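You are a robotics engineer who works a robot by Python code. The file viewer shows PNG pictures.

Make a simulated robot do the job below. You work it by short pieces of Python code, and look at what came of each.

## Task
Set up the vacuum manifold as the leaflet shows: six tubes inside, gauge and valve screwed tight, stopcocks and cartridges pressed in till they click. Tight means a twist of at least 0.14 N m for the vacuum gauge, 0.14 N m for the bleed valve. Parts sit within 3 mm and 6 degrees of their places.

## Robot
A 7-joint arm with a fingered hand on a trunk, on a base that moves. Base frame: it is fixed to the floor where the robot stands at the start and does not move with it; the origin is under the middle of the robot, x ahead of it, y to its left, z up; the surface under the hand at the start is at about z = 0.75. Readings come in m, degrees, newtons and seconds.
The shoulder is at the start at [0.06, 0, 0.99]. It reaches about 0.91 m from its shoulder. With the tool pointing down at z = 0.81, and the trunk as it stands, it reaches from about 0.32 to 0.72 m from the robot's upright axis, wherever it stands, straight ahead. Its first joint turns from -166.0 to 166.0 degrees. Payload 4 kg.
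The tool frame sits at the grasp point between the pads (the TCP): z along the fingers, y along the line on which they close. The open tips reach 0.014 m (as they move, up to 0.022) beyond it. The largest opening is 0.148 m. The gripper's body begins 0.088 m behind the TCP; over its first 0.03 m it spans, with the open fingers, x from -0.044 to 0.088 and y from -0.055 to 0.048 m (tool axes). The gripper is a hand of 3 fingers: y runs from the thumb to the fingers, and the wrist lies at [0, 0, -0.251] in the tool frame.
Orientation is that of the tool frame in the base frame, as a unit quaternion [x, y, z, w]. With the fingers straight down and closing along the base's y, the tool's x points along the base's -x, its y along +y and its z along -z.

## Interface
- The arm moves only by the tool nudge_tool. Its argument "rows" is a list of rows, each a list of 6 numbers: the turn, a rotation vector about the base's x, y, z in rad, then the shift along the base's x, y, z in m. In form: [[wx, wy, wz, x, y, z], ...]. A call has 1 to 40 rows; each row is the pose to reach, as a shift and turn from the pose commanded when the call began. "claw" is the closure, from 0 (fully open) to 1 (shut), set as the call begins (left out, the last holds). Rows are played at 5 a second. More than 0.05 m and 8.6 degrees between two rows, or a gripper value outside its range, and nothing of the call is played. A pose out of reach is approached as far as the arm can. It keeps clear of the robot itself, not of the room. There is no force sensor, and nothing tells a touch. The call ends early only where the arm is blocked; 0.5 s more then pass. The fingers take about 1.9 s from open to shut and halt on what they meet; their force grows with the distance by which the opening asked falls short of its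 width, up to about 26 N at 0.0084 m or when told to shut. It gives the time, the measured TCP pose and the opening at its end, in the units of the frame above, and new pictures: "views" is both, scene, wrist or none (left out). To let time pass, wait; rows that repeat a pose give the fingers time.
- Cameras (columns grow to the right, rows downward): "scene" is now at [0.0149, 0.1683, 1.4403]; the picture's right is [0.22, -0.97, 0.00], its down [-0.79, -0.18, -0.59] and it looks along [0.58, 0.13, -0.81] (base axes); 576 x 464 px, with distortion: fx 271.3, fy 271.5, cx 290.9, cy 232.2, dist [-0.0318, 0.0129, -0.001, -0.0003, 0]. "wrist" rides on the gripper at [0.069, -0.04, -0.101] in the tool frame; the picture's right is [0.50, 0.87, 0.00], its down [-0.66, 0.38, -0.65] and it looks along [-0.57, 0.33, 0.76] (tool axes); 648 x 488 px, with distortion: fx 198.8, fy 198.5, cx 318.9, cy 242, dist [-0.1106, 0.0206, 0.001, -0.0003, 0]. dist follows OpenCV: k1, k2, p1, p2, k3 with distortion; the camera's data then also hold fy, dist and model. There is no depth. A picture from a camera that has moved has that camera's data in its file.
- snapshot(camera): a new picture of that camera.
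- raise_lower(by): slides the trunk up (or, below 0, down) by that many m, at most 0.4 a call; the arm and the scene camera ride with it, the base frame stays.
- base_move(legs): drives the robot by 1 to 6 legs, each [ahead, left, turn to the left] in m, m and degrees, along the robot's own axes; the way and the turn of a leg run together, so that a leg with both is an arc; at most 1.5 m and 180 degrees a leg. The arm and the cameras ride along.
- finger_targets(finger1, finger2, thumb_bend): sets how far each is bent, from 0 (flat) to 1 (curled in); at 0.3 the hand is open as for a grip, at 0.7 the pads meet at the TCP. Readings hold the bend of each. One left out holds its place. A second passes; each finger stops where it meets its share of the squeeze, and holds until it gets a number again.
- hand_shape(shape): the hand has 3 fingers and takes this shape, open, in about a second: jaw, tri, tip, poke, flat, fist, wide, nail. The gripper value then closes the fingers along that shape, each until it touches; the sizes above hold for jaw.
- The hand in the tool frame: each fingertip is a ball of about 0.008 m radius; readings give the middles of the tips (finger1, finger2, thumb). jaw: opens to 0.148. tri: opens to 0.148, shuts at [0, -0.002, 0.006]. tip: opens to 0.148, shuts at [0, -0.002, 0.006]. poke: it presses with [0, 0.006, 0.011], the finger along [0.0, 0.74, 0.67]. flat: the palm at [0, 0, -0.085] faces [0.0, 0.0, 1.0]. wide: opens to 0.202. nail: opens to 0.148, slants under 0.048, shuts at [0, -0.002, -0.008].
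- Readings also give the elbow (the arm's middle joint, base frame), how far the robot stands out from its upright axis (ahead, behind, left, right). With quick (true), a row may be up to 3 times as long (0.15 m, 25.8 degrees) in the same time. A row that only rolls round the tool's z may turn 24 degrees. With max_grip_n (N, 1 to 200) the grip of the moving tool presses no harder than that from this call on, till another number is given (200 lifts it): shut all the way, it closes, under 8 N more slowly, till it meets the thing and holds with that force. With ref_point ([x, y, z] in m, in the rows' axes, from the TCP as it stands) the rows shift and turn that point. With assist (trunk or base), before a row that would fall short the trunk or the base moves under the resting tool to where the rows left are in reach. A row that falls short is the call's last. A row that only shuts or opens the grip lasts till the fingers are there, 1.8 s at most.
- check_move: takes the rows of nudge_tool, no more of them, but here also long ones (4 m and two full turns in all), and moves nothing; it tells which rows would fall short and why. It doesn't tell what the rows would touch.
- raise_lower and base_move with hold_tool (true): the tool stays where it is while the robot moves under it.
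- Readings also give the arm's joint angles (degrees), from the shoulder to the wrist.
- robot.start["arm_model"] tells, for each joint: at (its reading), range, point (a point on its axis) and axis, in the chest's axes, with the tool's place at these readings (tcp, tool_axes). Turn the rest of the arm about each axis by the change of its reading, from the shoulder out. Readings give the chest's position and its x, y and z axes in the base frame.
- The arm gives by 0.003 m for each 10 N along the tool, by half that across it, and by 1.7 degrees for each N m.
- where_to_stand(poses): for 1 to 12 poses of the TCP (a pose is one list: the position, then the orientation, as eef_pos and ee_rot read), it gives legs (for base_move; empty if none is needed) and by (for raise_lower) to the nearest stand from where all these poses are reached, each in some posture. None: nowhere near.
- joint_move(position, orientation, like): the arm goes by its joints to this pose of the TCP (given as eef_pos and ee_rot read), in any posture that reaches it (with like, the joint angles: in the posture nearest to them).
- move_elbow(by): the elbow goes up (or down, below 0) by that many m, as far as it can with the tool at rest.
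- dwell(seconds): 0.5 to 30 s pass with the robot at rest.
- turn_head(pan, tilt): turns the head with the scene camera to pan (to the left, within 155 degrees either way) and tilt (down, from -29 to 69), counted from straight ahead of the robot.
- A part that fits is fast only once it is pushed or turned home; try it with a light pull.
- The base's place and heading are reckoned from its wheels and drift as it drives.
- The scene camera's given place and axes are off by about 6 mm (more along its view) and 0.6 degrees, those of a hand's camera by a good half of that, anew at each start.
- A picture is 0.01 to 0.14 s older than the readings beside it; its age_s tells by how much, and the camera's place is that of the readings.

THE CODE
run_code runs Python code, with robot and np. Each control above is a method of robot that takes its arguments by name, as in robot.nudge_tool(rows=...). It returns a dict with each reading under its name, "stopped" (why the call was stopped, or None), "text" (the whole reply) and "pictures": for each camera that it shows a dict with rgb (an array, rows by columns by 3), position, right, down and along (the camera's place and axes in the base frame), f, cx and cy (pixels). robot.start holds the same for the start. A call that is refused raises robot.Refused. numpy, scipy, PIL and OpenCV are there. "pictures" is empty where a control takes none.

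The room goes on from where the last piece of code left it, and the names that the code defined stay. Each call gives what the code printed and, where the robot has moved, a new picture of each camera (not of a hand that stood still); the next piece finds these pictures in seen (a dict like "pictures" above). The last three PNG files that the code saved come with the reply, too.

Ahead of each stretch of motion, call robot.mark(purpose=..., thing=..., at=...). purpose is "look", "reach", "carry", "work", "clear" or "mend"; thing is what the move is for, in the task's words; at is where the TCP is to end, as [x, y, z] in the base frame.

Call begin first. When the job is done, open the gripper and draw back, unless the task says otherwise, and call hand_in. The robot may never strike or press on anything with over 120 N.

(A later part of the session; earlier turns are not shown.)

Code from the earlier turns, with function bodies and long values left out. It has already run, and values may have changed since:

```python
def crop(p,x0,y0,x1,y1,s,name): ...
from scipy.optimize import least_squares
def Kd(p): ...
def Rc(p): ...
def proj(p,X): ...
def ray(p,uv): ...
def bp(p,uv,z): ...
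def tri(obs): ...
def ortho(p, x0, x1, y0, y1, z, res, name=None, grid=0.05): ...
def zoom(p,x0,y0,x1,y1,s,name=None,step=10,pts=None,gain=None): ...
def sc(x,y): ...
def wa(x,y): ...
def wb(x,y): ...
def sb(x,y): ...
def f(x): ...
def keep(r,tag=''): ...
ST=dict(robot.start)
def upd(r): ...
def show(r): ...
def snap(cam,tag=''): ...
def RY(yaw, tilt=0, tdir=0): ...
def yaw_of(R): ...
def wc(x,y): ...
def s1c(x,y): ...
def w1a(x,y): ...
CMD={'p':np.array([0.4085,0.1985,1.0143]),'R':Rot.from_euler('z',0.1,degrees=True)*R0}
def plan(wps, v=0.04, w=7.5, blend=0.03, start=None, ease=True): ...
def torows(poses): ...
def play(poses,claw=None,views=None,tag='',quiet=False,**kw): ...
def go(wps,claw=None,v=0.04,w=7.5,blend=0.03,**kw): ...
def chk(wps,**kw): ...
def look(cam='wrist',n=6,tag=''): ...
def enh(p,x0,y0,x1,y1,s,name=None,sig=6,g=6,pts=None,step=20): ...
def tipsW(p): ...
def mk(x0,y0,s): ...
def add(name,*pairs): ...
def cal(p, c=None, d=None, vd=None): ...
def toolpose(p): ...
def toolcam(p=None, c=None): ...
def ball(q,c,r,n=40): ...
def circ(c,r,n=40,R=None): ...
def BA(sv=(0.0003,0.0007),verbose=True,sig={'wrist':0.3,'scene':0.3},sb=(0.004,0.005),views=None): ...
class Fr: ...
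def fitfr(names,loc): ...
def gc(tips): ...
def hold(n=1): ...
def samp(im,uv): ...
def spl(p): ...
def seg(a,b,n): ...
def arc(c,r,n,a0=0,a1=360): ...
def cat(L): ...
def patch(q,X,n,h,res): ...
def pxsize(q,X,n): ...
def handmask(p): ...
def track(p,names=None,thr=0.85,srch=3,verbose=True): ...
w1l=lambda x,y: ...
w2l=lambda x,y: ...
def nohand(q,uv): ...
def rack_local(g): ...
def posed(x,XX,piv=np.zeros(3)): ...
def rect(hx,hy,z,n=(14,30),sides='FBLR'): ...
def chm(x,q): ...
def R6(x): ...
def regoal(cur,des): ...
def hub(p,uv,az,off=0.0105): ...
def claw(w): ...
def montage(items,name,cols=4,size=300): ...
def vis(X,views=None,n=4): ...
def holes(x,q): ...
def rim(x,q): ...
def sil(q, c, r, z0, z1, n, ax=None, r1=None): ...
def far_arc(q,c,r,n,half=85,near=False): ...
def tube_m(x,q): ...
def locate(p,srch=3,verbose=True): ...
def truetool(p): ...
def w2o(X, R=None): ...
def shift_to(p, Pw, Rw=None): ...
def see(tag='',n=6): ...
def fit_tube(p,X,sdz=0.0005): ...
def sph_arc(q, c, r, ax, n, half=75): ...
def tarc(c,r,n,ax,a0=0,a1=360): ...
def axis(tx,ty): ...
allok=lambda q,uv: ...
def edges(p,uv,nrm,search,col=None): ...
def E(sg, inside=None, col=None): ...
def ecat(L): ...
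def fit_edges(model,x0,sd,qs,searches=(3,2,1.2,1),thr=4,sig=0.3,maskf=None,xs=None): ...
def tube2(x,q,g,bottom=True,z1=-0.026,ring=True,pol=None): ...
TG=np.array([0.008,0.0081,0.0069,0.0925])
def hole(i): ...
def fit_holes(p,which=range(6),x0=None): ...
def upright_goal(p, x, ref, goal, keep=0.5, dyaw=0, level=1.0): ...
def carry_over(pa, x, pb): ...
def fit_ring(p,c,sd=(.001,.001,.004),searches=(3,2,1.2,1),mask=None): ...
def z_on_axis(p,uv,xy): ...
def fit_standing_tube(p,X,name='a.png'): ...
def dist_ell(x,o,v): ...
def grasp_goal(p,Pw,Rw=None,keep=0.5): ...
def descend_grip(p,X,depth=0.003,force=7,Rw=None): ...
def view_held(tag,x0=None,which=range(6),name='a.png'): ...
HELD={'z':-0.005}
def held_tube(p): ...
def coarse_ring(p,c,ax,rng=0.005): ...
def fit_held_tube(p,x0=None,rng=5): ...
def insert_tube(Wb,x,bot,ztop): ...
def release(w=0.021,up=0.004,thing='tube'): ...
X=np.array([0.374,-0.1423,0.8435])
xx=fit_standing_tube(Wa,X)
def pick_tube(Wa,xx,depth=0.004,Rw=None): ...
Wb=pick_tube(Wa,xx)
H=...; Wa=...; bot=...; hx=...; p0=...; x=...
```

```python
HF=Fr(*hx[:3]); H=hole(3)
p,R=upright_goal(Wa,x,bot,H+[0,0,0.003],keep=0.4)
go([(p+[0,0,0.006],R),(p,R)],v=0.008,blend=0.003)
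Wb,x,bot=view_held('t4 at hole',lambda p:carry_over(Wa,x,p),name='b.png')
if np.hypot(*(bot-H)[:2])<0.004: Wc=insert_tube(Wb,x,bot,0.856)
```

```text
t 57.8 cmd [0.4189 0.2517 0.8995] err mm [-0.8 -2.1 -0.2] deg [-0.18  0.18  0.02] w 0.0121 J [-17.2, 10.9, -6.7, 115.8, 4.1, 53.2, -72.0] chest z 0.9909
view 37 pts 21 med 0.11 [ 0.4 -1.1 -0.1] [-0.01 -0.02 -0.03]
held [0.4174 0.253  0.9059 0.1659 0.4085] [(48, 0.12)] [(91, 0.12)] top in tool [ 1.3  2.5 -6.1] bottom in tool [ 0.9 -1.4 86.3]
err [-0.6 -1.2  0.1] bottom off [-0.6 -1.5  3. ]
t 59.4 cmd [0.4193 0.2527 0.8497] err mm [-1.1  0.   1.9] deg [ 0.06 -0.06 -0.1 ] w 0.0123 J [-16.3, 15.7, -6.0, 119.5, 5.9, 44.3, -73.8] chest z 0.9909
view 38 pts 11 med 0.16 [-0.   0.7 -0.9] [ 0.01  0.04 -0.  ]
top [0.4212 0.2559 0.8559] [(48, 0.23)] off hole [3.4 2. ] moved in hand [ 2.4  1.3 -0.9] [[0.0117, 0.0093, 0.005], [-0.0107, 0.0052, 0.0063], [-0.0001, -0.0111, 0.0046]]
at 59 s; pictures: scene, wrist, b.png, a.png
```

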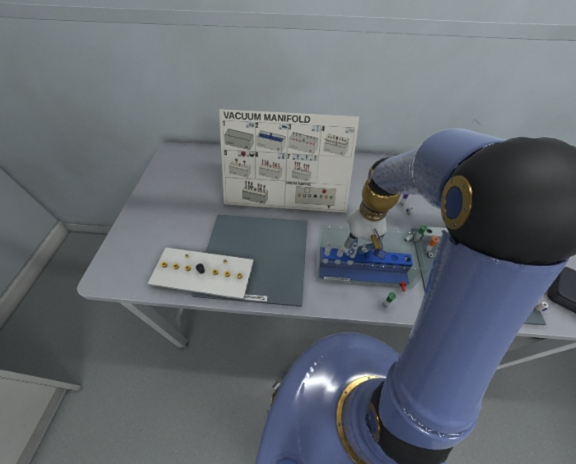

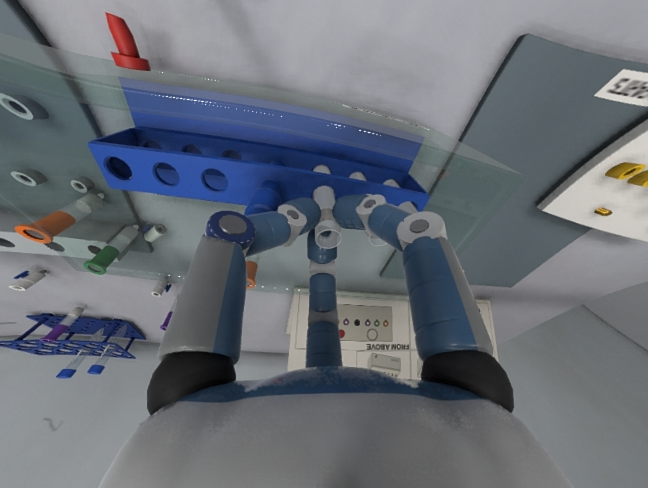

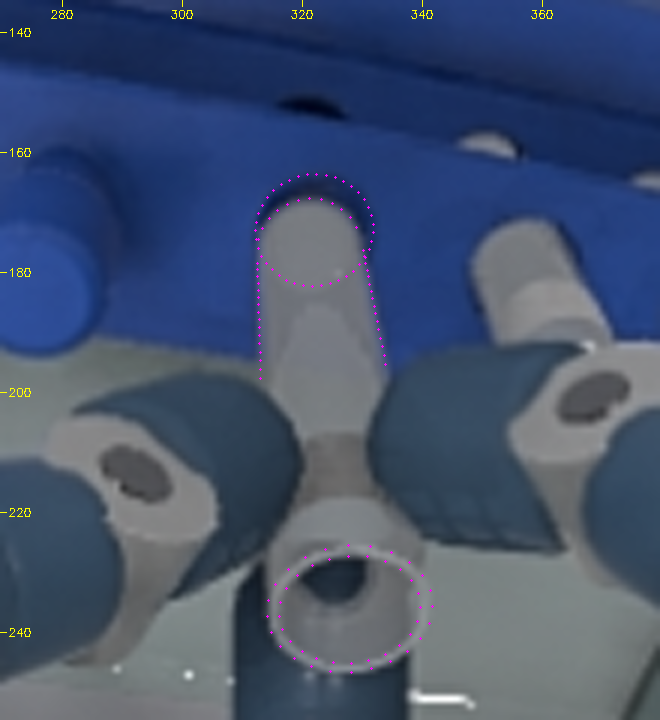

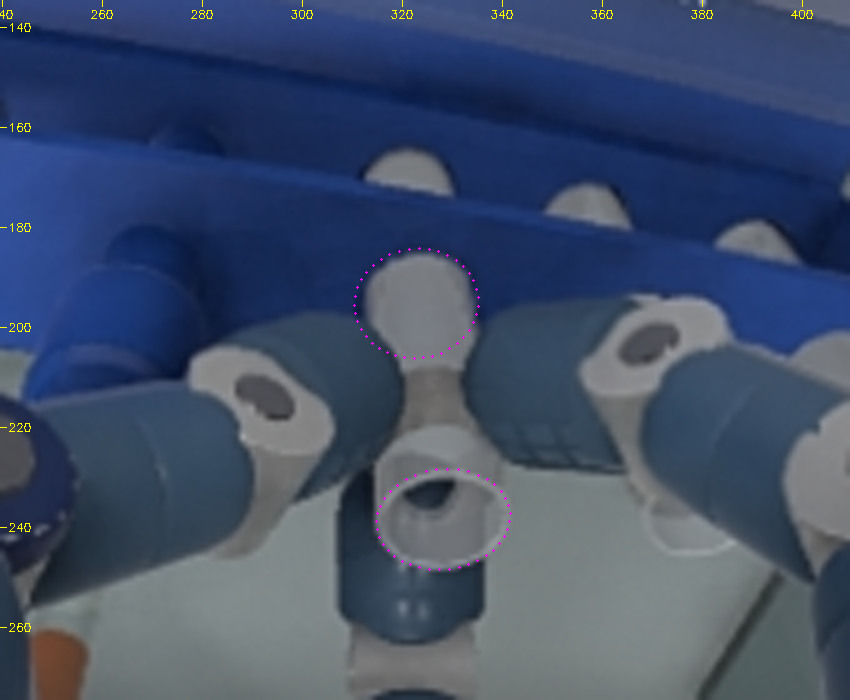

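```python
p0=release()
X=np.array([0.6412,-0.1349,0.836]); robot.mark(purpose='reach',thing='tube',at=[X[0],X[1],X[2]-0.004])
r=go([(p0+[0,0,0.04],RY(-10),0.025),([0.435,0.215,0.91],RY(-15))],claw=claw(0.034),blend=0.015)
Wa=see('after t4',6); hx=fit_holes(Wa,range(3,6)); HF=Fr(*hx[:3])
zoom(Wa,300,120,500,260,6,'a.png',20,pts=proj(cal(Wa),np.concatenate([circ([*hole(i)[:2],0.851],0.008,20) for i in(1,2,3)])))
for t in(0,5,8,10,12):
    print(t,chk([([X[0],X[1],0.87],RY(-40,t,-27)),(X,RY(-40,t,-27)),(X+[-0.005,0,0.09],RY(-40,t,-27))])[:200])
```

```text
t 62.5 cmd [0.435 0.215 0.91 ] err mm [-0.1  0.4  1.8] deg [ 0.34 -0.04  0.05] w 0.0358 J [-14.6, 11.7, -8.8, 112.2, 2.5, 56.2, -70.6] chest z 0.9909
view 39 pts 22 med 0.08 [ 0.6 -0.5  0.4] [-0.02 -0.04 -0.  ]
holes [0.4236 0.2144 8.4265 0.8098] [(60, 0.19)]
0 would fall short: row 12, 13, 14, 15 (row 12: the arm is stretched; short by 0.022 m and 1.0 degrees; the last pose is in reach with the trunk moved by 0.15 m; with assist the robot looks for a place 
5 would fall short: row 14, 15 (row 14: the arm is stretched; short by 0.009 m and 0.0 degrees; the last pose is in reach with the trunk moved by 0.05 m; with assist the robot looks for a place from whi
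8 every row is in reach
fingertips at the last pose, as now bent (base frame): [[0.628, -0.111, 0.918], [0.661, -0.14, 0.924], [0.62, -0.155, 0.92]]
10 every row is in reach
fingertips at the last pose, as now bent (base frame): [[0.628, -0.112, 0.917], [0.661, -0.14, 0.925], [0.62, -0.155, 0.92]]
12 every row is in reach
fingertips at the last pose, as now bent (base frame): [[0.629, -0.112, 0.917], [0.662, -0.14, 0.925], [0.621, -0.155, 0.92]]
at 62 s; pictures: scene, wrist, a.png
```

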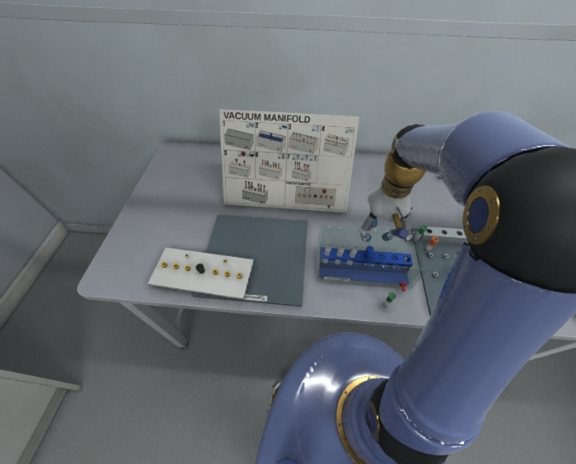

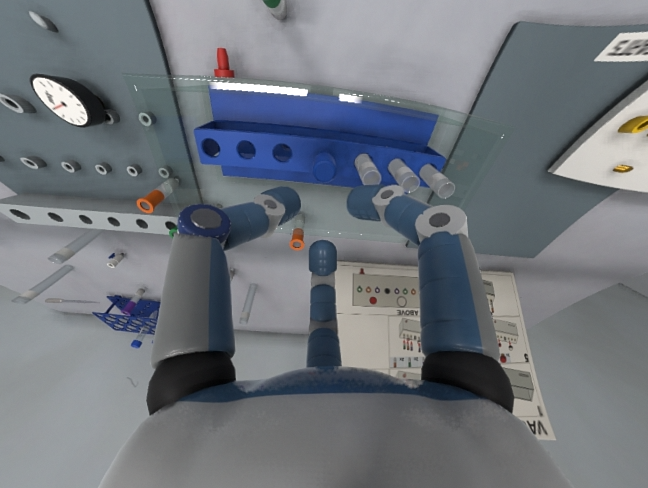

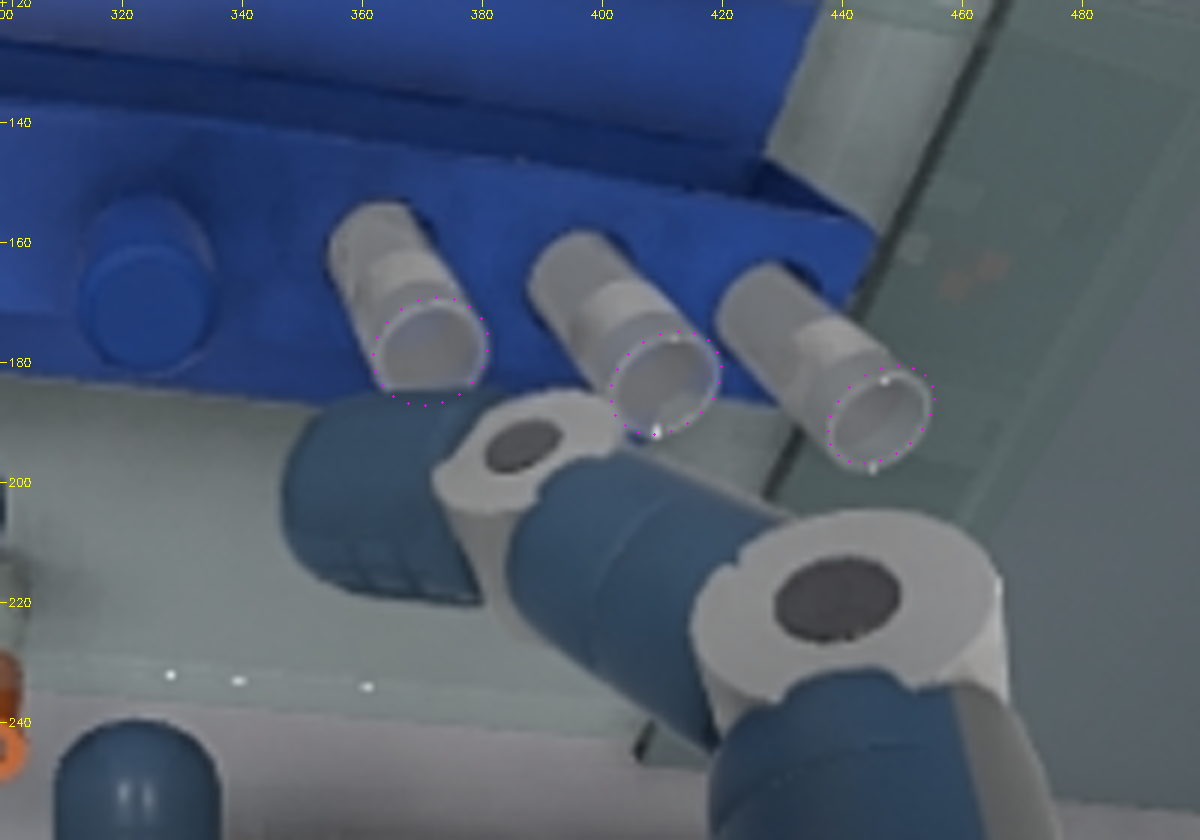

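```python
def tcp_for(top,R,below): return np.array(top)-[0,0,below]-R.apply([0,0,0.0053])
R=RY(3.4,8,-27); G=tcp_for(X,R,0.009)
print(chk([(G+[-0.03,0.02,0.07],R),(G+[0,0,0.03],R),(G,R),(G+[0,0,0.04],R),(G+[-0.04,0.03,0.13],R)])[:200])
r=go([(G+[-0.02,0.02,0.07],R),(G+[0,0,0.03],R,0.02)],blend=0.02)
Wa=see('over t5',8); xx=fit_standing_tube(Wa,X)
```

```text
every row is in reach
fingertips at the last pose, as now bent (base frame): [[0.578, -0.094, 0.953], [0.622, -0.091, 0.958], [0.602, -0.13, 0.959]]
t 65.8 cmd [ 0.6405 -0.1346  0.8622] err mm [-0.4 -1.7  2.4] deg [-0.07  0.14  0.15] w 0.0358 J [23.7, 60.2, -9.6, 39.3, 8.7, 73.2, -123.7] chest z 0.9905
view 40 pts 18 med 0.16 [-0.6 -1.4 -0.1] [-0.06 -0.01 -0.01]
ring [ 0.6423 -0.1351  0.8359] [(48, 0.12)] tube [ 0.6419 -0.1354  0.8365] [(88, 0.14)] in tool [ 1.7  3.  26.9] err [-0.1 -2.   1.3]
at 66 s; pictures: scene, wrist, a.png
```

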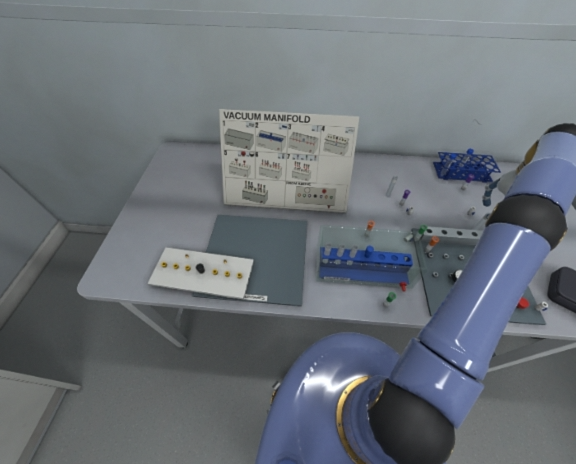

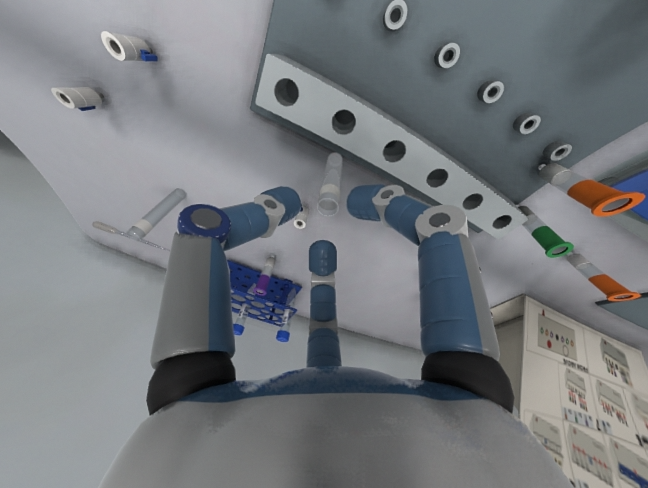

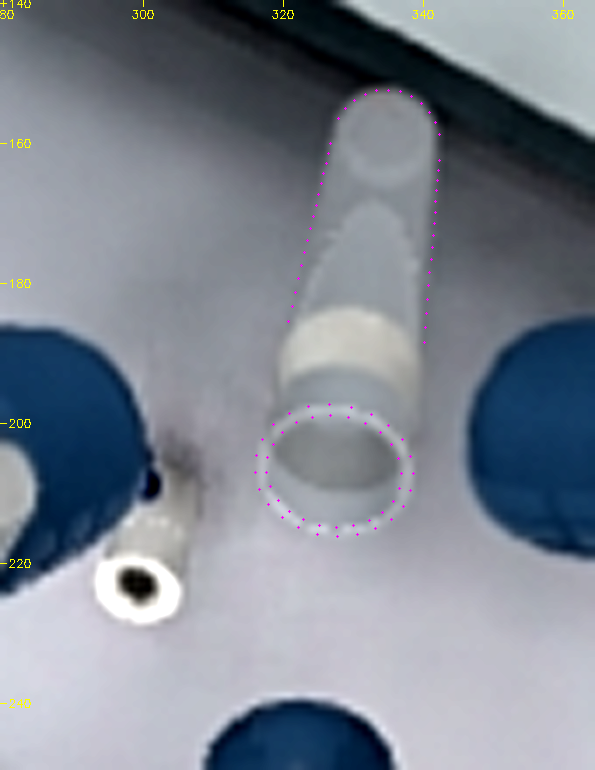

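```python
def pick_tube(Wa,xx,below=0.009):
    tR=truetool(Wa)[1]
    pc,R=grasp_goal(Wa,tcp_for(xx,tR,below),None,keep=0.25); up=np.array([0,0,1.])
    go([(pc+up*0.017,R),(pc,R)],v=0.012,blend=0.005)
    Wb=see('at tube',4); x2=fit_standing_tube(Wb,xx,'b.png'); tp,tR=truetool(Wb); l=tR.inv().apply(x2-tp); m=tR.inv().apply(x2-[0,0,below]-tp); print('axis at tips',(m*1000).round(1))
    if np.hypot(*m[:2])>0.003: print('OFF CENTRE, not closed'); return None
    r=play(hold(1),claw=1.0,max_grip_n=7); print(r['fingertips'],gc(r['fingertips']))
    HELD['z']=l[2]-0.0007; HELD['ax']=tR.inv().apply([0,0,1]); return Wb
Wb=pick_tube(Wa,xx,0.0085)
if Wb is not None:
    H=hole(6); robot.mark(purpose='carry',thing='tube',at=[H[0],H[1],0.865])
    p0=CMD['p'].copy(); R2=RY(-51.6,8,-82)
    r=go([(p0+[0,0,0.02],CMD['R'],0.02),(p0+[-0.003,0.002,0.055],CMD['R']),(p0+[-0.05,0.04,0.125],RY(-8,8,-38)),([H[0]+0.005,H[1]-0.005,0.968],R2),([H[0],H[1]+0.001,0.955],R2,0.02)],blend=0.02,max_grip_n=15)
    Wa,x,bot=view_held('t5 over hole'); hx=fit_holes(Wa,range(3,5))
```

```text
t 66.9 cmd [ 0.6413 -0.1346  0.8329] err mm [-0.1 -0.3 -0.7] deg [-0.07  0.14  0.15] w 0.0358 J [23.6, 61.2, -9.2, 42.4, 8.6, 68.9, -123.8] chest z 0.9905
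view 41 pts 10 med 0.09 [-0.5 -0.8 -1.4] [-0.12  0.02 -0.04]
ring [ 0.6415 -0.1338  0.836 ] [(48, 0.13)] tube [ 0.6414 -0.134   0.8361] [(87, 0.14)] in tool [-1.   0.9 -3.4] err [-0.4 -0.6 -0.3]
axis at tips [-0.   1.5  5. ]
t 68.6 cmd [ 0.6413 -0.1346  0.8329] err mm [ 0.4 -0.2 -1. ] deg [-0.07  0.14  0.15] w 0.0142 J [23.5, 61.3, -9.2, 42.4, 8.6, 68.9, -123.7] chest z 0.9905
[[0.0113, 0.0061, 0.005], [-0.013, 0.0073, 0.0055], [0.0002, -0.014, 0.0042]] (array([-0.00118675, -0.00011926]), np.float64(0.013949844079385557))
t 71.5 cmd [0.4398 0.1061 0.955 ] err mm [-0.  -0.9 -0.1] deg [-0.22  0.09  0.16] w 0.0142 J [-16.6, 9.2, -22.8, 108.1, -4.9, 61.5, -42.3] chest z 0.9892
view 42 pts 15 med 0.15 [ 0.5  0.4 -0.6] [ 0.01 -0.03  0.01]
held [ 0.4415  0.1038  0.9606  0.5698 -2.4449] [(43, 0.12)] [(73, 0.31)] top in tool [-2.5 -1.1 -4.9] bottom in tool [12.1  7.3 86.1]
err [ 1.  -0.3  0.4] bottom off [ 0.7  2.7 57.8]
holes [0.4238 0.2138 8.3874 0.8105] [(38, 0.18)]
at 72 s; pictures: scene, wrist, b.png, a.png
```

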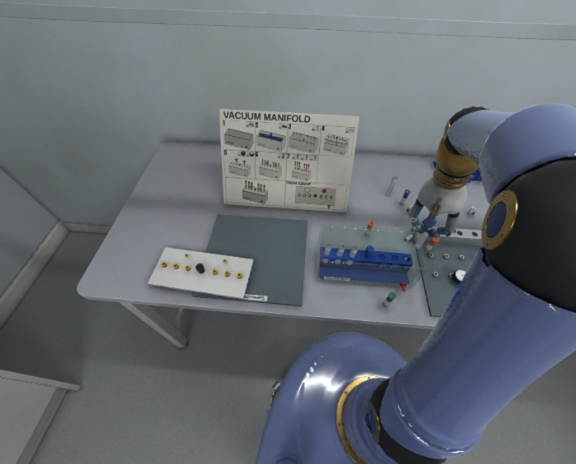

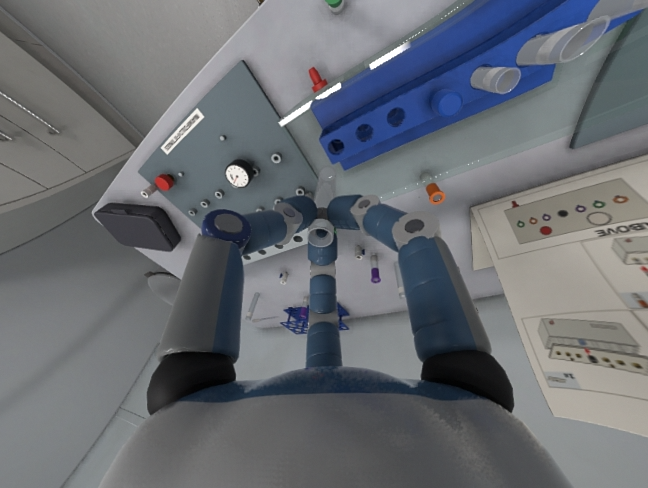

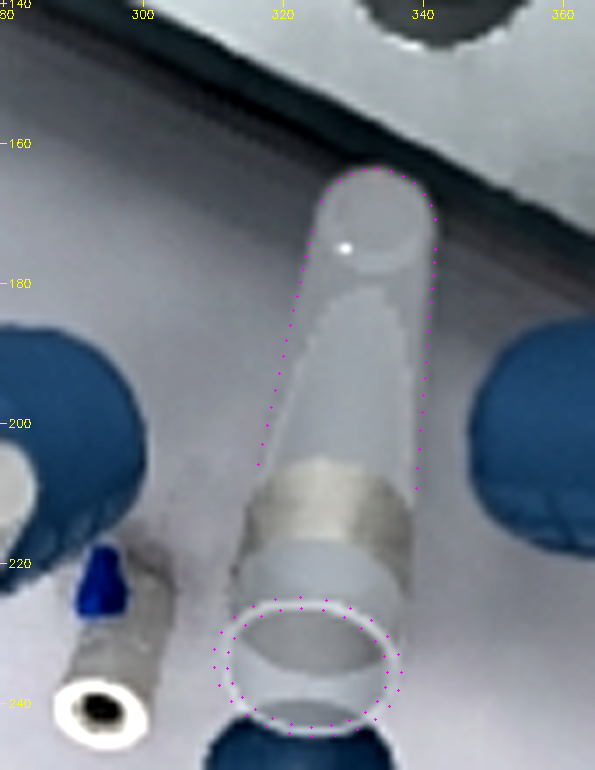

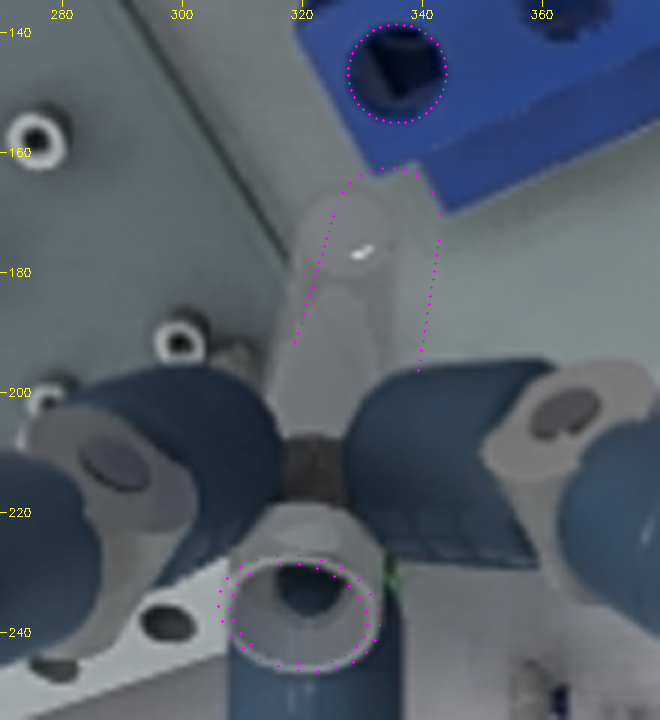

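```python
def refit_tube(p,ring_uv,end_uv,name='a.png'):
    q=cal(p); tp,tR=truetool(p); x0=held_tube(p)
    def f(x):
        ax=axis(x[3],x[4]); return np.r_[proj(q,x[:3])[0]-ring_uv,proj(q,x[:3]-ax*(TG[3]-TG[0]))[0]-end_uv,(tR.inv().apply(x[:3]-tp)[2]-HELD['z'])*3000]
    x1=least_squares(f,x0).x
    x,sd,st=fit_edges(lambda x,q:tube2(x,q,TG,z1=-0.045),x1,[.001,.001,.0004,1,1],[q],searches=(1.2,1),thr=1)
    bot=x[:3]-axis(x[3],x[4])*TG[3]; print(x1.round(4),x.round(4),st,'bottom off',((bot-H)*1000).round(1),'bottom in tool',(tR.inv().apply(bot-tp)*1000).round(1))
    enh(p,280,135,370,255,7,name,sig=5,g=3,pts=proj(q,np.r_[tube2(x,q,TG,z1=-0.045)[0],circ(H,0.0094)])); return x,bot
HF=Fr(0.4237,0.2140,8.4); H=hole(6)
x,bot=refit_tube(Wa,(320.5,236.8),(327.3,174))
```

```text
[0.4421 0.1043 0.9598 0.6396 2.4689] [0.442  0.1036 0.9601 0.6197 1.8972] [(86, 0.14)] bottom off [ 1.1 -4.1 57.3] bottom in tool [ 6.3  3.2 87.6]
at 72 s; pictures: a.png
```

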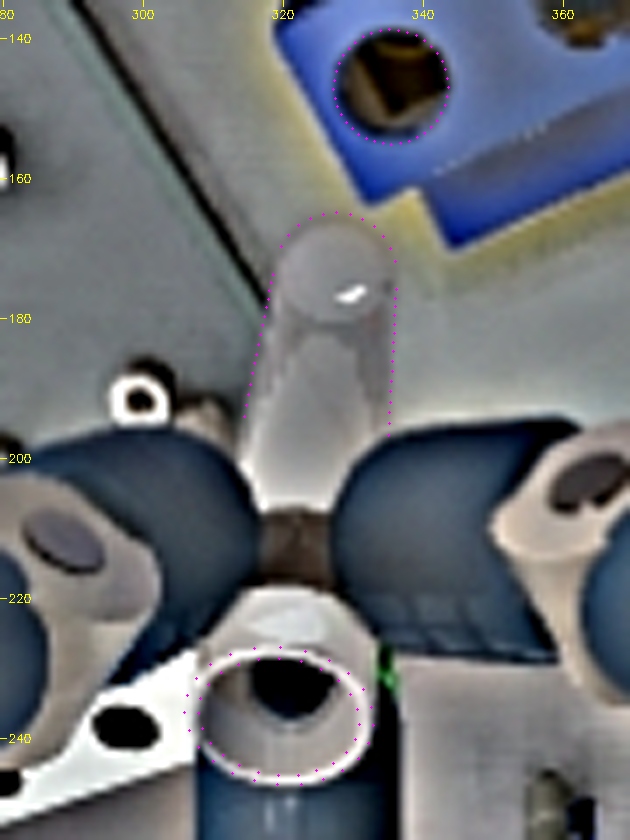

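```python
p,R=upright_goal(Wa,x,bot,H+[0,0,0.003],keep=0.3)
go([(p+[0,0,0.042],R),(p,R)],v=0.02,blend=0.008)
Wb,x,bot=view_held('t5 at hole',lambda p:carry_over(Wa,x,p),name='a.png')
```

```text
t 72.7 cmd [0.4385 0.1071 0.9008] err mm [-0.3  0.7  0.7] deg [-0.01  0.32  0.11] w 0.0143 J [-14.7, 12.7, -22.1, 114.0, -1.2, 51.9, -44.7] chest z 0.9892
view 43 pts 14 med 0.12 [-0.3  0.8 -0.1] [0.02 0.02 0.12]
held [ 0.4392  0.1068  0.9065 -0.3506  0.1641] [(48, 0.11)] [(91, 0.11)] top in tool [-2.8 -1.3 -4.8] bottom in tool [ 5.8  3.  87.2]
err [0.2 2.2 0.6] bottom off [-0.1  1.9  3.6]
at 73 s; pictures: scene, wrist, a.png
```

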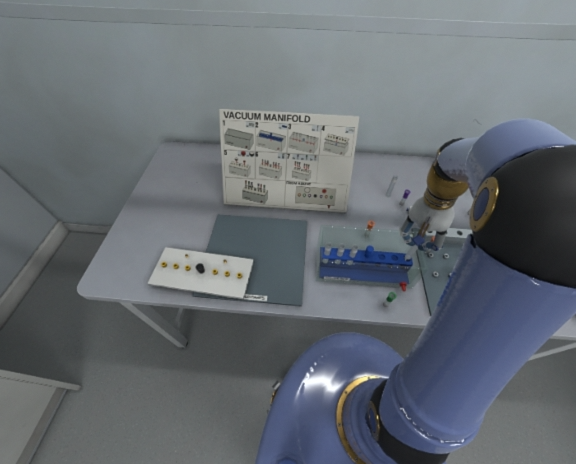

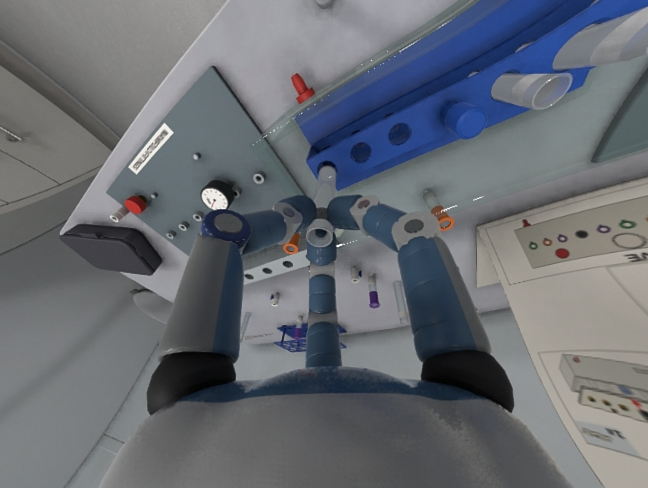

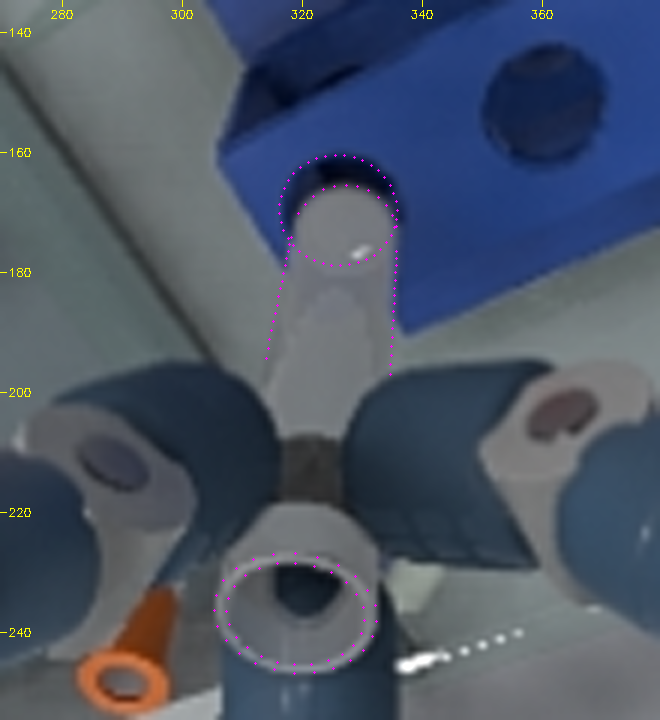

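```python
def insert_tube(Wb,x,bot,ztop,keep=0.6):
    p,R=upright_goal(Wb,x,bot,H+[0,0,bot[2]-H[2]-0.002],keep=keep); dz=ztop-(x[2]-0.002)
    go([(p,R,0.004),(p+[0,0,-0.012],R,0.006),(p+[0,0,dz],R,0.011)],v=0.012,blend=0.002)
    Wc=see('tube in',4); x0=carry_over(Wb,x,Wc); c,st=fit_ring(Wc,coarse_ring(Wc,x0[:3],np.array([0,0,1.])),(.002,.002,.0005),(1.2,1))
    print('top',c.round(4),st,'off hole',((c-H)*1000).round(1)[:2],'moved in hand',((c-x0[:3])*1000).round(1),ST['fingertips'])
    zoom(Wc,240,135,410,275,5,'a.png',20,pts=proj(cal(Wc),np.r_[circ(c,0.008),circ(H,0.0094)])); return Wc
Wc=insert_tube(Wb,x,bot,0.868)
```

```text
t 74.3 cmd [0.4391 0.1059 0.8624] err mm [0.2 0.5 1.8] deg [-0.17 -0.03  0.11] w 0.014 J [-13.5, 16.6, -21.4, 116.5, 0.4, 45.7, -45.9] chest z 0.9892
view 44 pts 11 med 0.13 [ 1.  -0.2 -1.2] [ 0.01 -0.   -0.09]
top [0.4406 0.1042 0.8688] [(48, 0.11)] off hole [ 0.8 -0.4] moved in hand [ 0.2 -0.2 -0.2] [[0.0095, 0.005, 0.005], [-0.0123, 0.0065, 0.005], [-0.0009, -0.0131, 0.0047]]
at 74 s; pictures: scene, wrist, a.png
```

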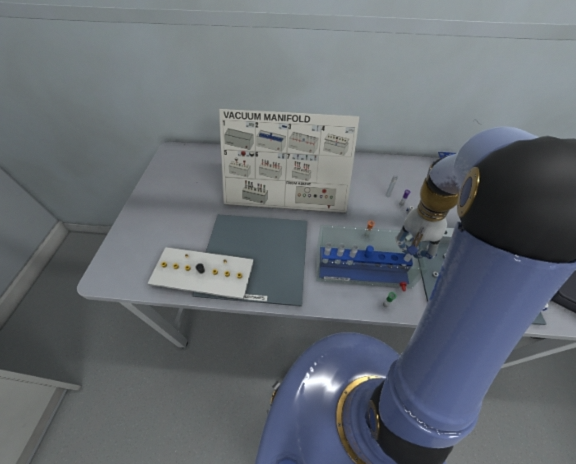

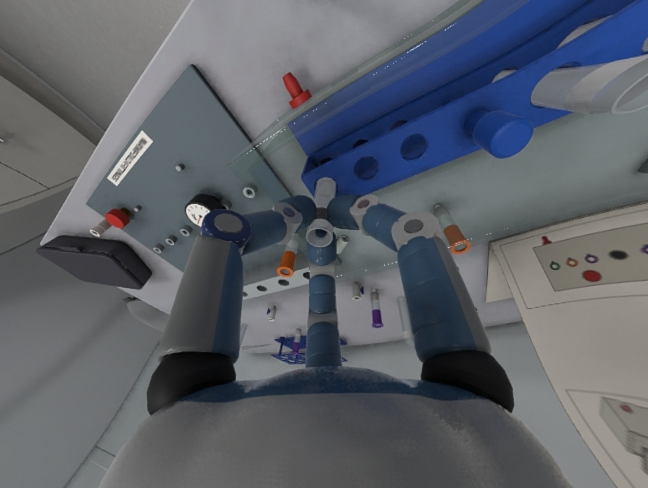

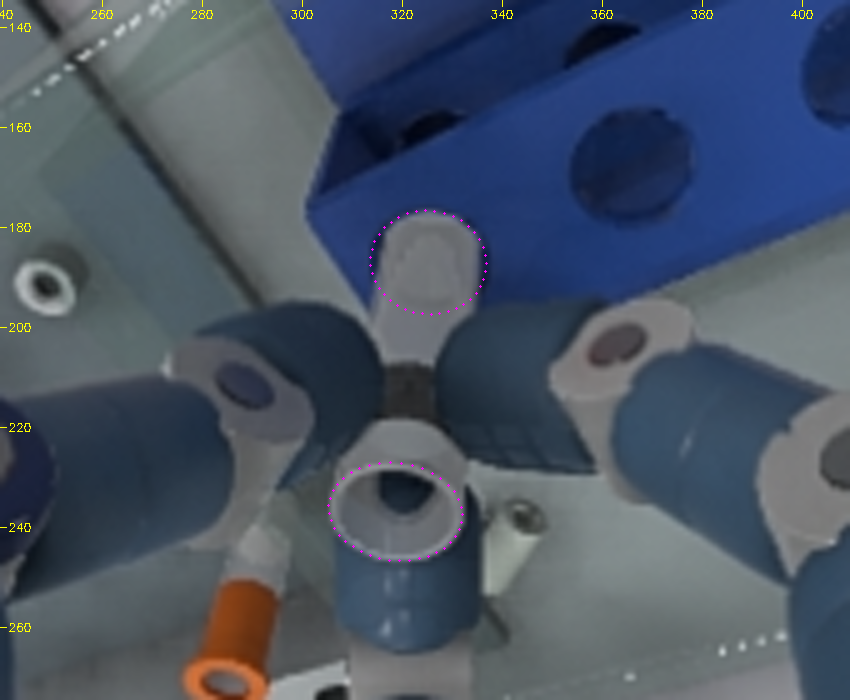

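```python
X=np.array([0.7403,0.1454,0.836])
for t in(9,11,13):
    R=RY(-51.6,t,-2); G=tcp_for(X,R,0.009); print(t,chk([(G+[-0.1,0,0.08],R),(G+[-0.015,0,0.06],R),(G+[0,0,0.03],R),(G,R),(G+[0,0,0.03],R),(G+[-0.04,0.0,0.11],R)])[:120])
```

```text
9 every row is in reach
fingertips at the last pose, as now bent (base frame): [[0.697, 0.156, 0.937], [0.712, 0.14, 0.939
11 every row is in reach
fingertips at the last pose, as now bent (base frame): [[0.697, 0.156, 0.937], [0.712, 0.14, 0.94]
13 every row is in reach
fingertips at the last pose, as now bent (base frame): [[0.697, 0.156, 0.937], [0.712, 0.14, 0.94]
at 74 s; pictures: scene, wrist
```

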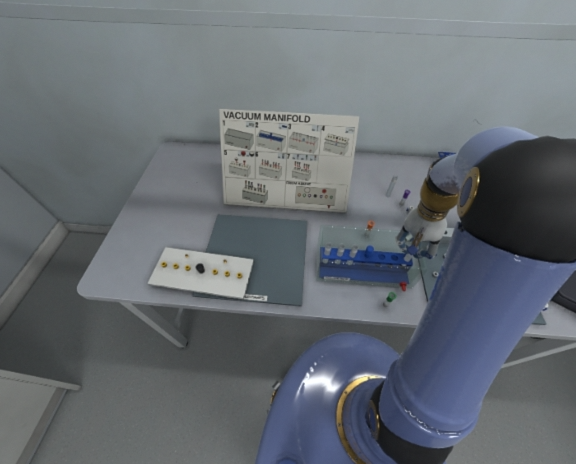

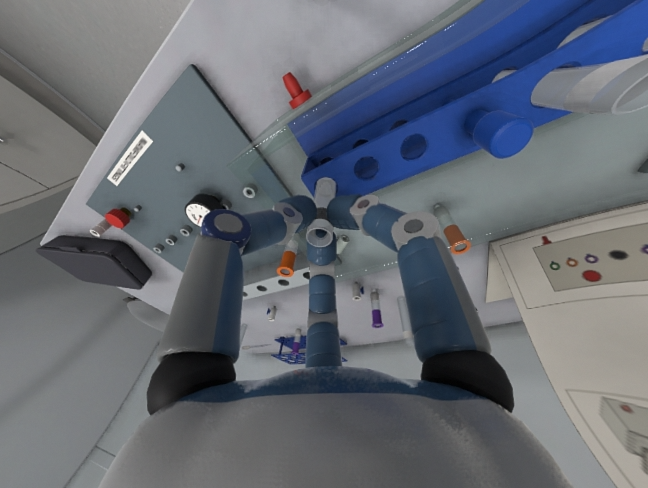

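```python
p0=release(0.019)
R=RY(-51.6,10,-2); G=tcp_for(X,R,0.009); robot.mark(purpose='reach',thing='tube',at=G.tolist())
r=go([(p0+[0,0.003,0.04],CMD['R'],0.025),(G+[-0.2,-0.02,0.085],RY(-51.6,7,-40)),(G+[-0.02,0,0.06],R),(G+[0,0,0.03],R,0.02)],claw=claw(0.034),blend=0.02)
Wa=see('over t2',8); xx=fit_standing_tube(Wa,X)
Sa=look('scene',10); locate(Sa); zoom(Sa,310,225,425,295,9,'b.png',10,pts=proj(cal(Sa),np.concatenate([circ([*hole(i)[:2],0.851],0.008,12) for i in(1,2,3,6)])));
```

```text
t 78.6 cmd [0.7394 0.1454 0.8622] err mm [ 0.6 -1.1 -1.5] deg [-0.06 -0.12 -0.2 ] w 0.0338 J [-0.9, 69.1, -14.5, 22.4, 14.0, 79.1, -43.0] chest z 0.9892
view 45 no points
ring [0.741  0.1466 0.8361] [(42, 0.11)] tube [0.74   0.1468 0.8373] [(83, 0.13)] in tool [ 3.9 -1.9 22.3] err [ 0.6 -0.4 -2.3]
view 46 pts 49 med 0.08 [ 0.2 -0.  -0.1] [-0. -0.  0.]
at 79 s; pictures: scene, wrist, a.png, b.png
```

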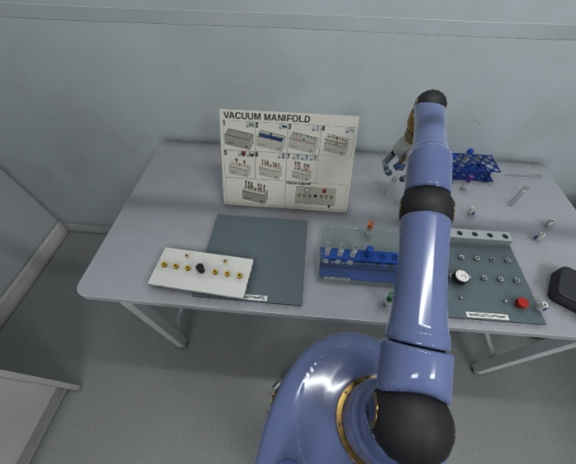

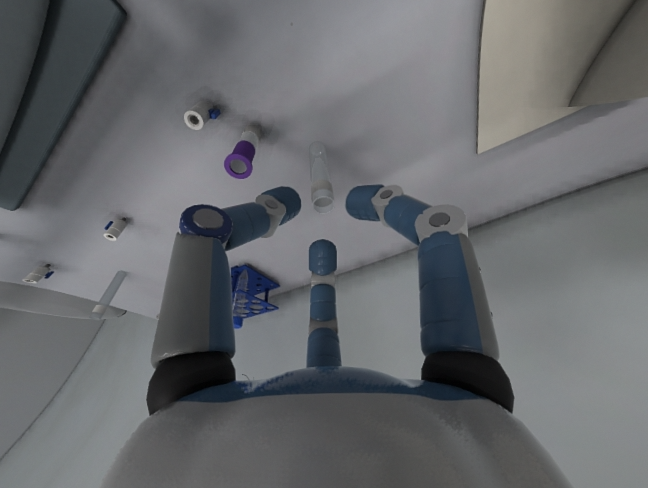

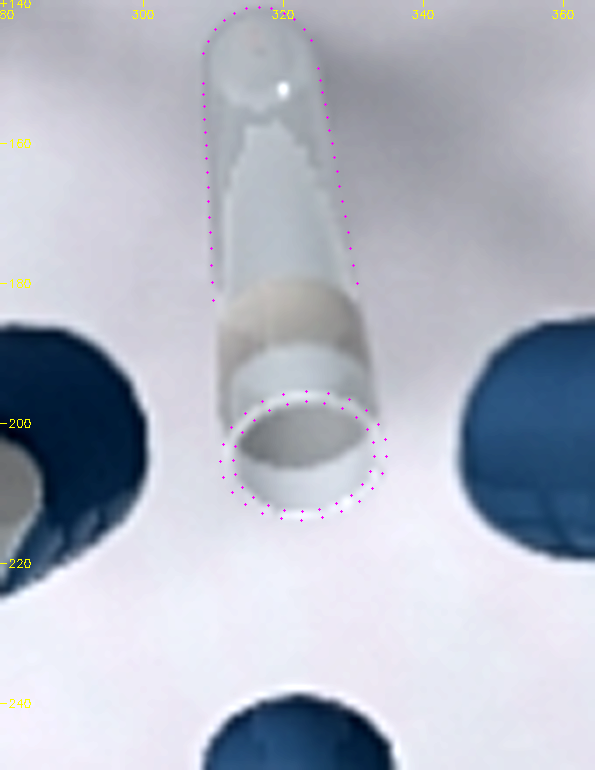

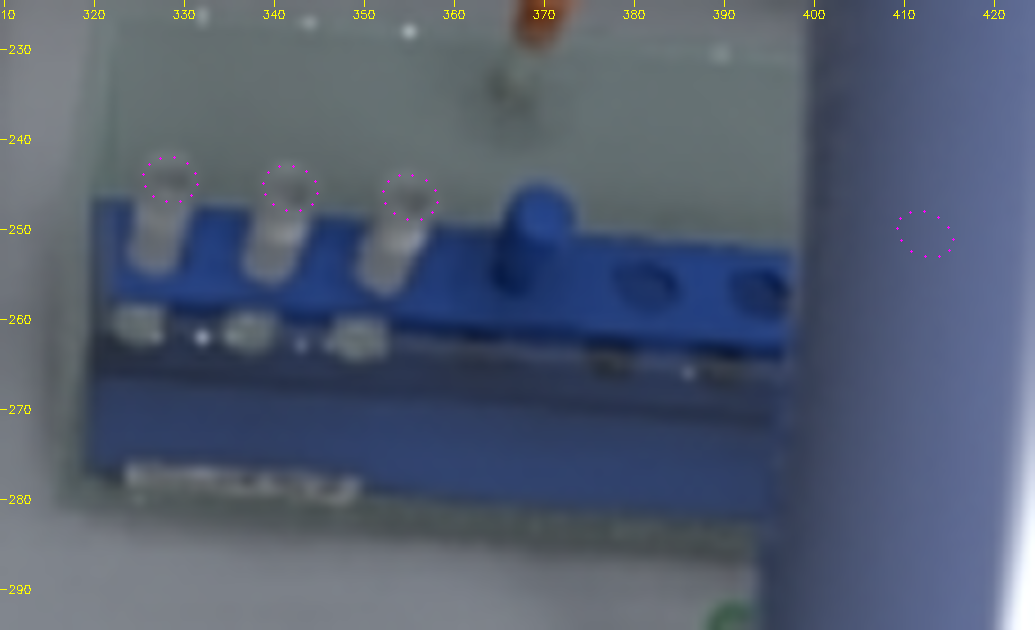

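```python
Wb=pick_tube(Wa,xx,0.0095)
if Wb is not None:
    H=hole(5); robot.mark(purpose='carry',thing='tube',at=[H[0],H[1],0.85])
    p0=CMD['p'].copy(); R2=RY(-51.6,7.5,-2)
    r=go([(p0+[0,0,0.03],CMD['R'],0.02),(p0+[-0.05,0.0,0.11],CMD['R']),([H[0]+0.09,H[1],0.962],R2),([H[0],H[1],0.965],R2),([H[0],H[1],0.915],R2,0.02)],blend=0.02,max_grip_n=15)
    Wa,x,bot=view_held('t2 over hole'); hx=fit_holes(Wa,[3])
    zoom(Wa,230,90,420,255,5,'b.png',20,pts=proj(cal(Wa),np.concatenate([circ([*hole(i)[:2],0.851],0.008,20) for i in(6,)])));
```

```text
t 79.7 cmd [0.7389 0.1469 0.8336] err mm [ 0.7 -0.8 -0.8] deg [ 0.04 -0.17 -0.19] w 0.0338 J [-1.8, 68.3, -14.2, 29.1, 13.9, 73.3, -43.7] chest z 0.9892
view 47 no points
ring [0.7403 0.1468 0.8364] [(45, 0.13)] tube [0.7417 0.1464 0.8352] [(88, 0.13)] in tool [-1.8  1.7 -2.5] err [ 0.9 -0.2 -1.3]
axis at tips [-0.7  0.4  6.9]
t 81.0 cmd [0.7389 0.1469 0.8336] err mm [ 0.7 -0.9 -0.8] deg [ 0.04 -0.17 -0.19] w 0.0121 J [-1.8, 68.3, -14.2, 29.1, 13.9, 73.4, -43.7] chest z 0.9892
[[0.0125, 0.0064, 0.0066], [-0.0111, 0.0064, 0.0048], [-0.0002, -0.013, 0.0058]] (array([0.0007    , 0.00026778]), np.float64(0.013298273539811606))
t 84.3 cmd [0.4347 0.1395 0.915 ] err mm [-2.1 -0.   0.6] deg [ 0.16 -0.1   0.02] w 0.0128 J [-13.1, 6.3, -18.8, 119.2, 3.6, 47.3, -46.3] chest z 0.9894
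view 48 pts 21 med 0.14 [-0.4 -0.4 -0.1] [-0.1   0.03  0.02]
held [ 0.4343  0.1397  0.9198 -3.5928  0.8792] [(36, 0.19)] [(89, 0.12)] top in tool [-0.4  1.5 -4.4] bottom in tool [ 2.6 -4.3 87.9]
err [-1.3 -0.4  0.3] bottom off [ 5.4 -1.3 17.1]
holes [0.4233 0.2144 8.3984 0.8101] [(20, 0.21)]
at 84 s; pictures: scene, wrist, a.png, b.png
```

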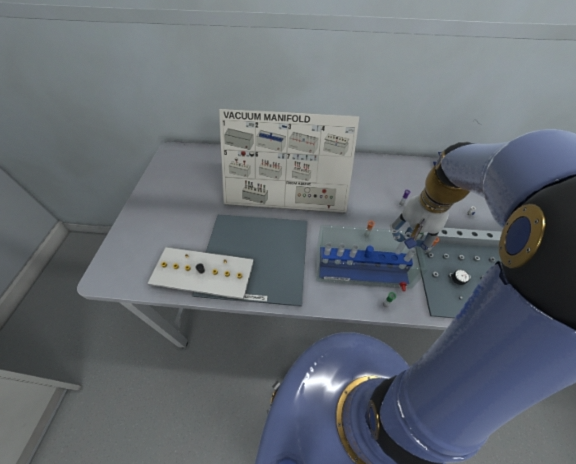

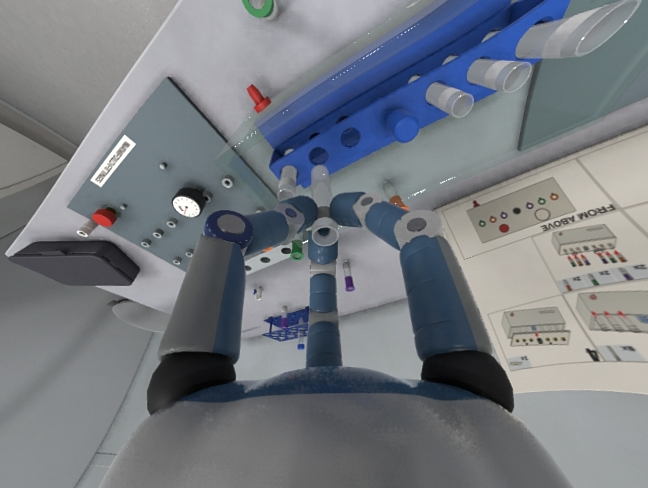

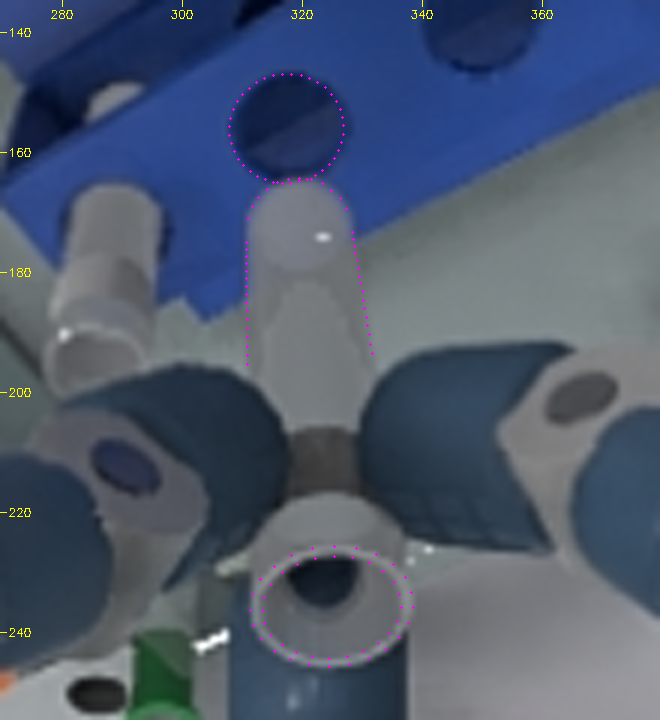

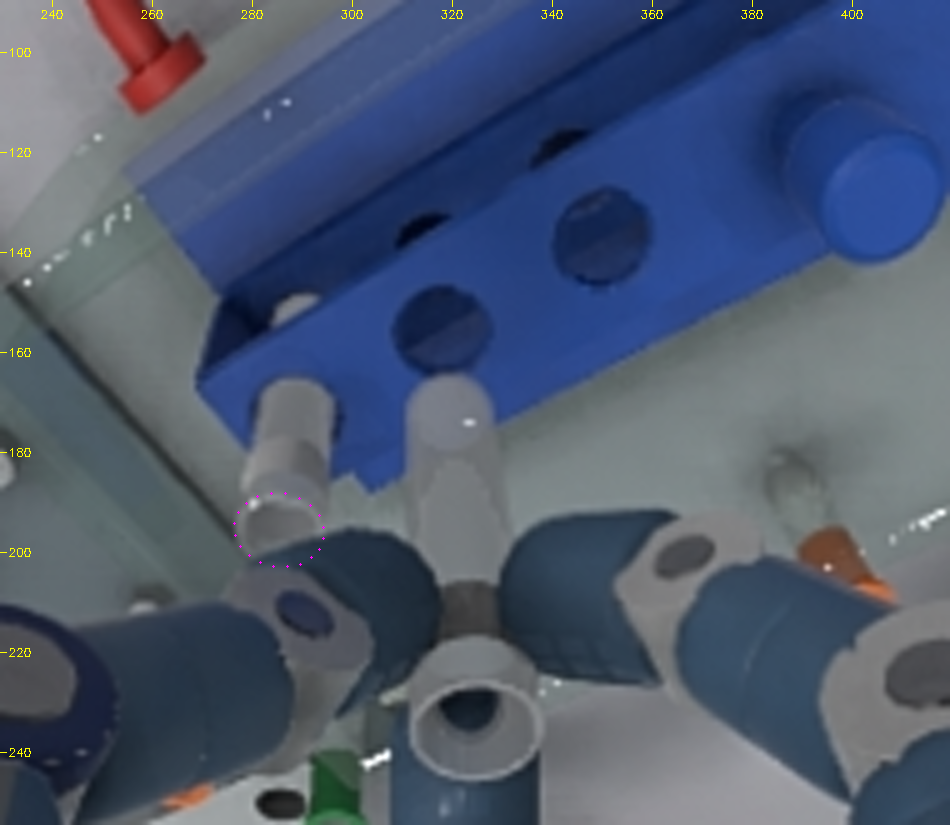

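```python
HF=Fr(0.4234,0.2143,8.4); H=hole(5)
p,R=upright_goal(Wa,x,bot,H+[0,0,0.003],keep=0.4)
go([(p+[0,0,0.006],R),(p,R)],v=0.008,w=3,blend=0.003)
Wb,x,bot=view_held('t2 at hole',lambda p:carry_over(Wa,x,p),name='b.png')
if np.hypot(*(bot-H)[:2])<0.004: Wc=insert_tube(Wb,x,bot,0.8555)
```

```text
t 85.4 cmd [0.4337 0.1395 0.9011] err mm [-0.5  0.6 -0.5] deg [-0.1  -0.04 -0.1 ] w 0.0127 J [-12.3, 10.1, -18.6, 117.2, 5.4, 49.4, -47.8] chest z 0.9894
view 49 pts 18 med 0.18 [0.8 0.4 0.3] [-0.03 -0.01  0.03]
held [ 0.4346  0.1405  0.9058 -0.2638  0.3734] [(47, 0.13)] [(91, 0.11)] top in tool [ 0.1  1.2 -5.2] bottom in tool [ 2.8 -4.3 87.1]
err [ 0.4  0.2 -0.6] bottom off [0.7 0.1 2.9]
t 87.3 cmd [0.4336 0.1389 0.8509] err mm [ 0.1 -0.4  0.7] deg [-0.07 -0.24  0.07] w 0.0005 J [-10.3, 15.2, -17.5, 120.7, 8.9, 41.3, -51.5] chest z 0.9894
view 50 pts 10 med 0.12 [ 0.5 -0.4 -0.7] [-0.06  0.04 -0.08]
top [0.4361 0.1439 0.8566] [(26, 0.38)] off hole [1.7 4.1] moved in hand [1.9 5.4 0.3] [[0.0095, 0.001, 0.0067], [-0.0084, 0.0041, 0.0061], [-0.0002, -0.0076, 0.0063]]
at 87 s; pictures: scene, wrist, b.png, a.png
```

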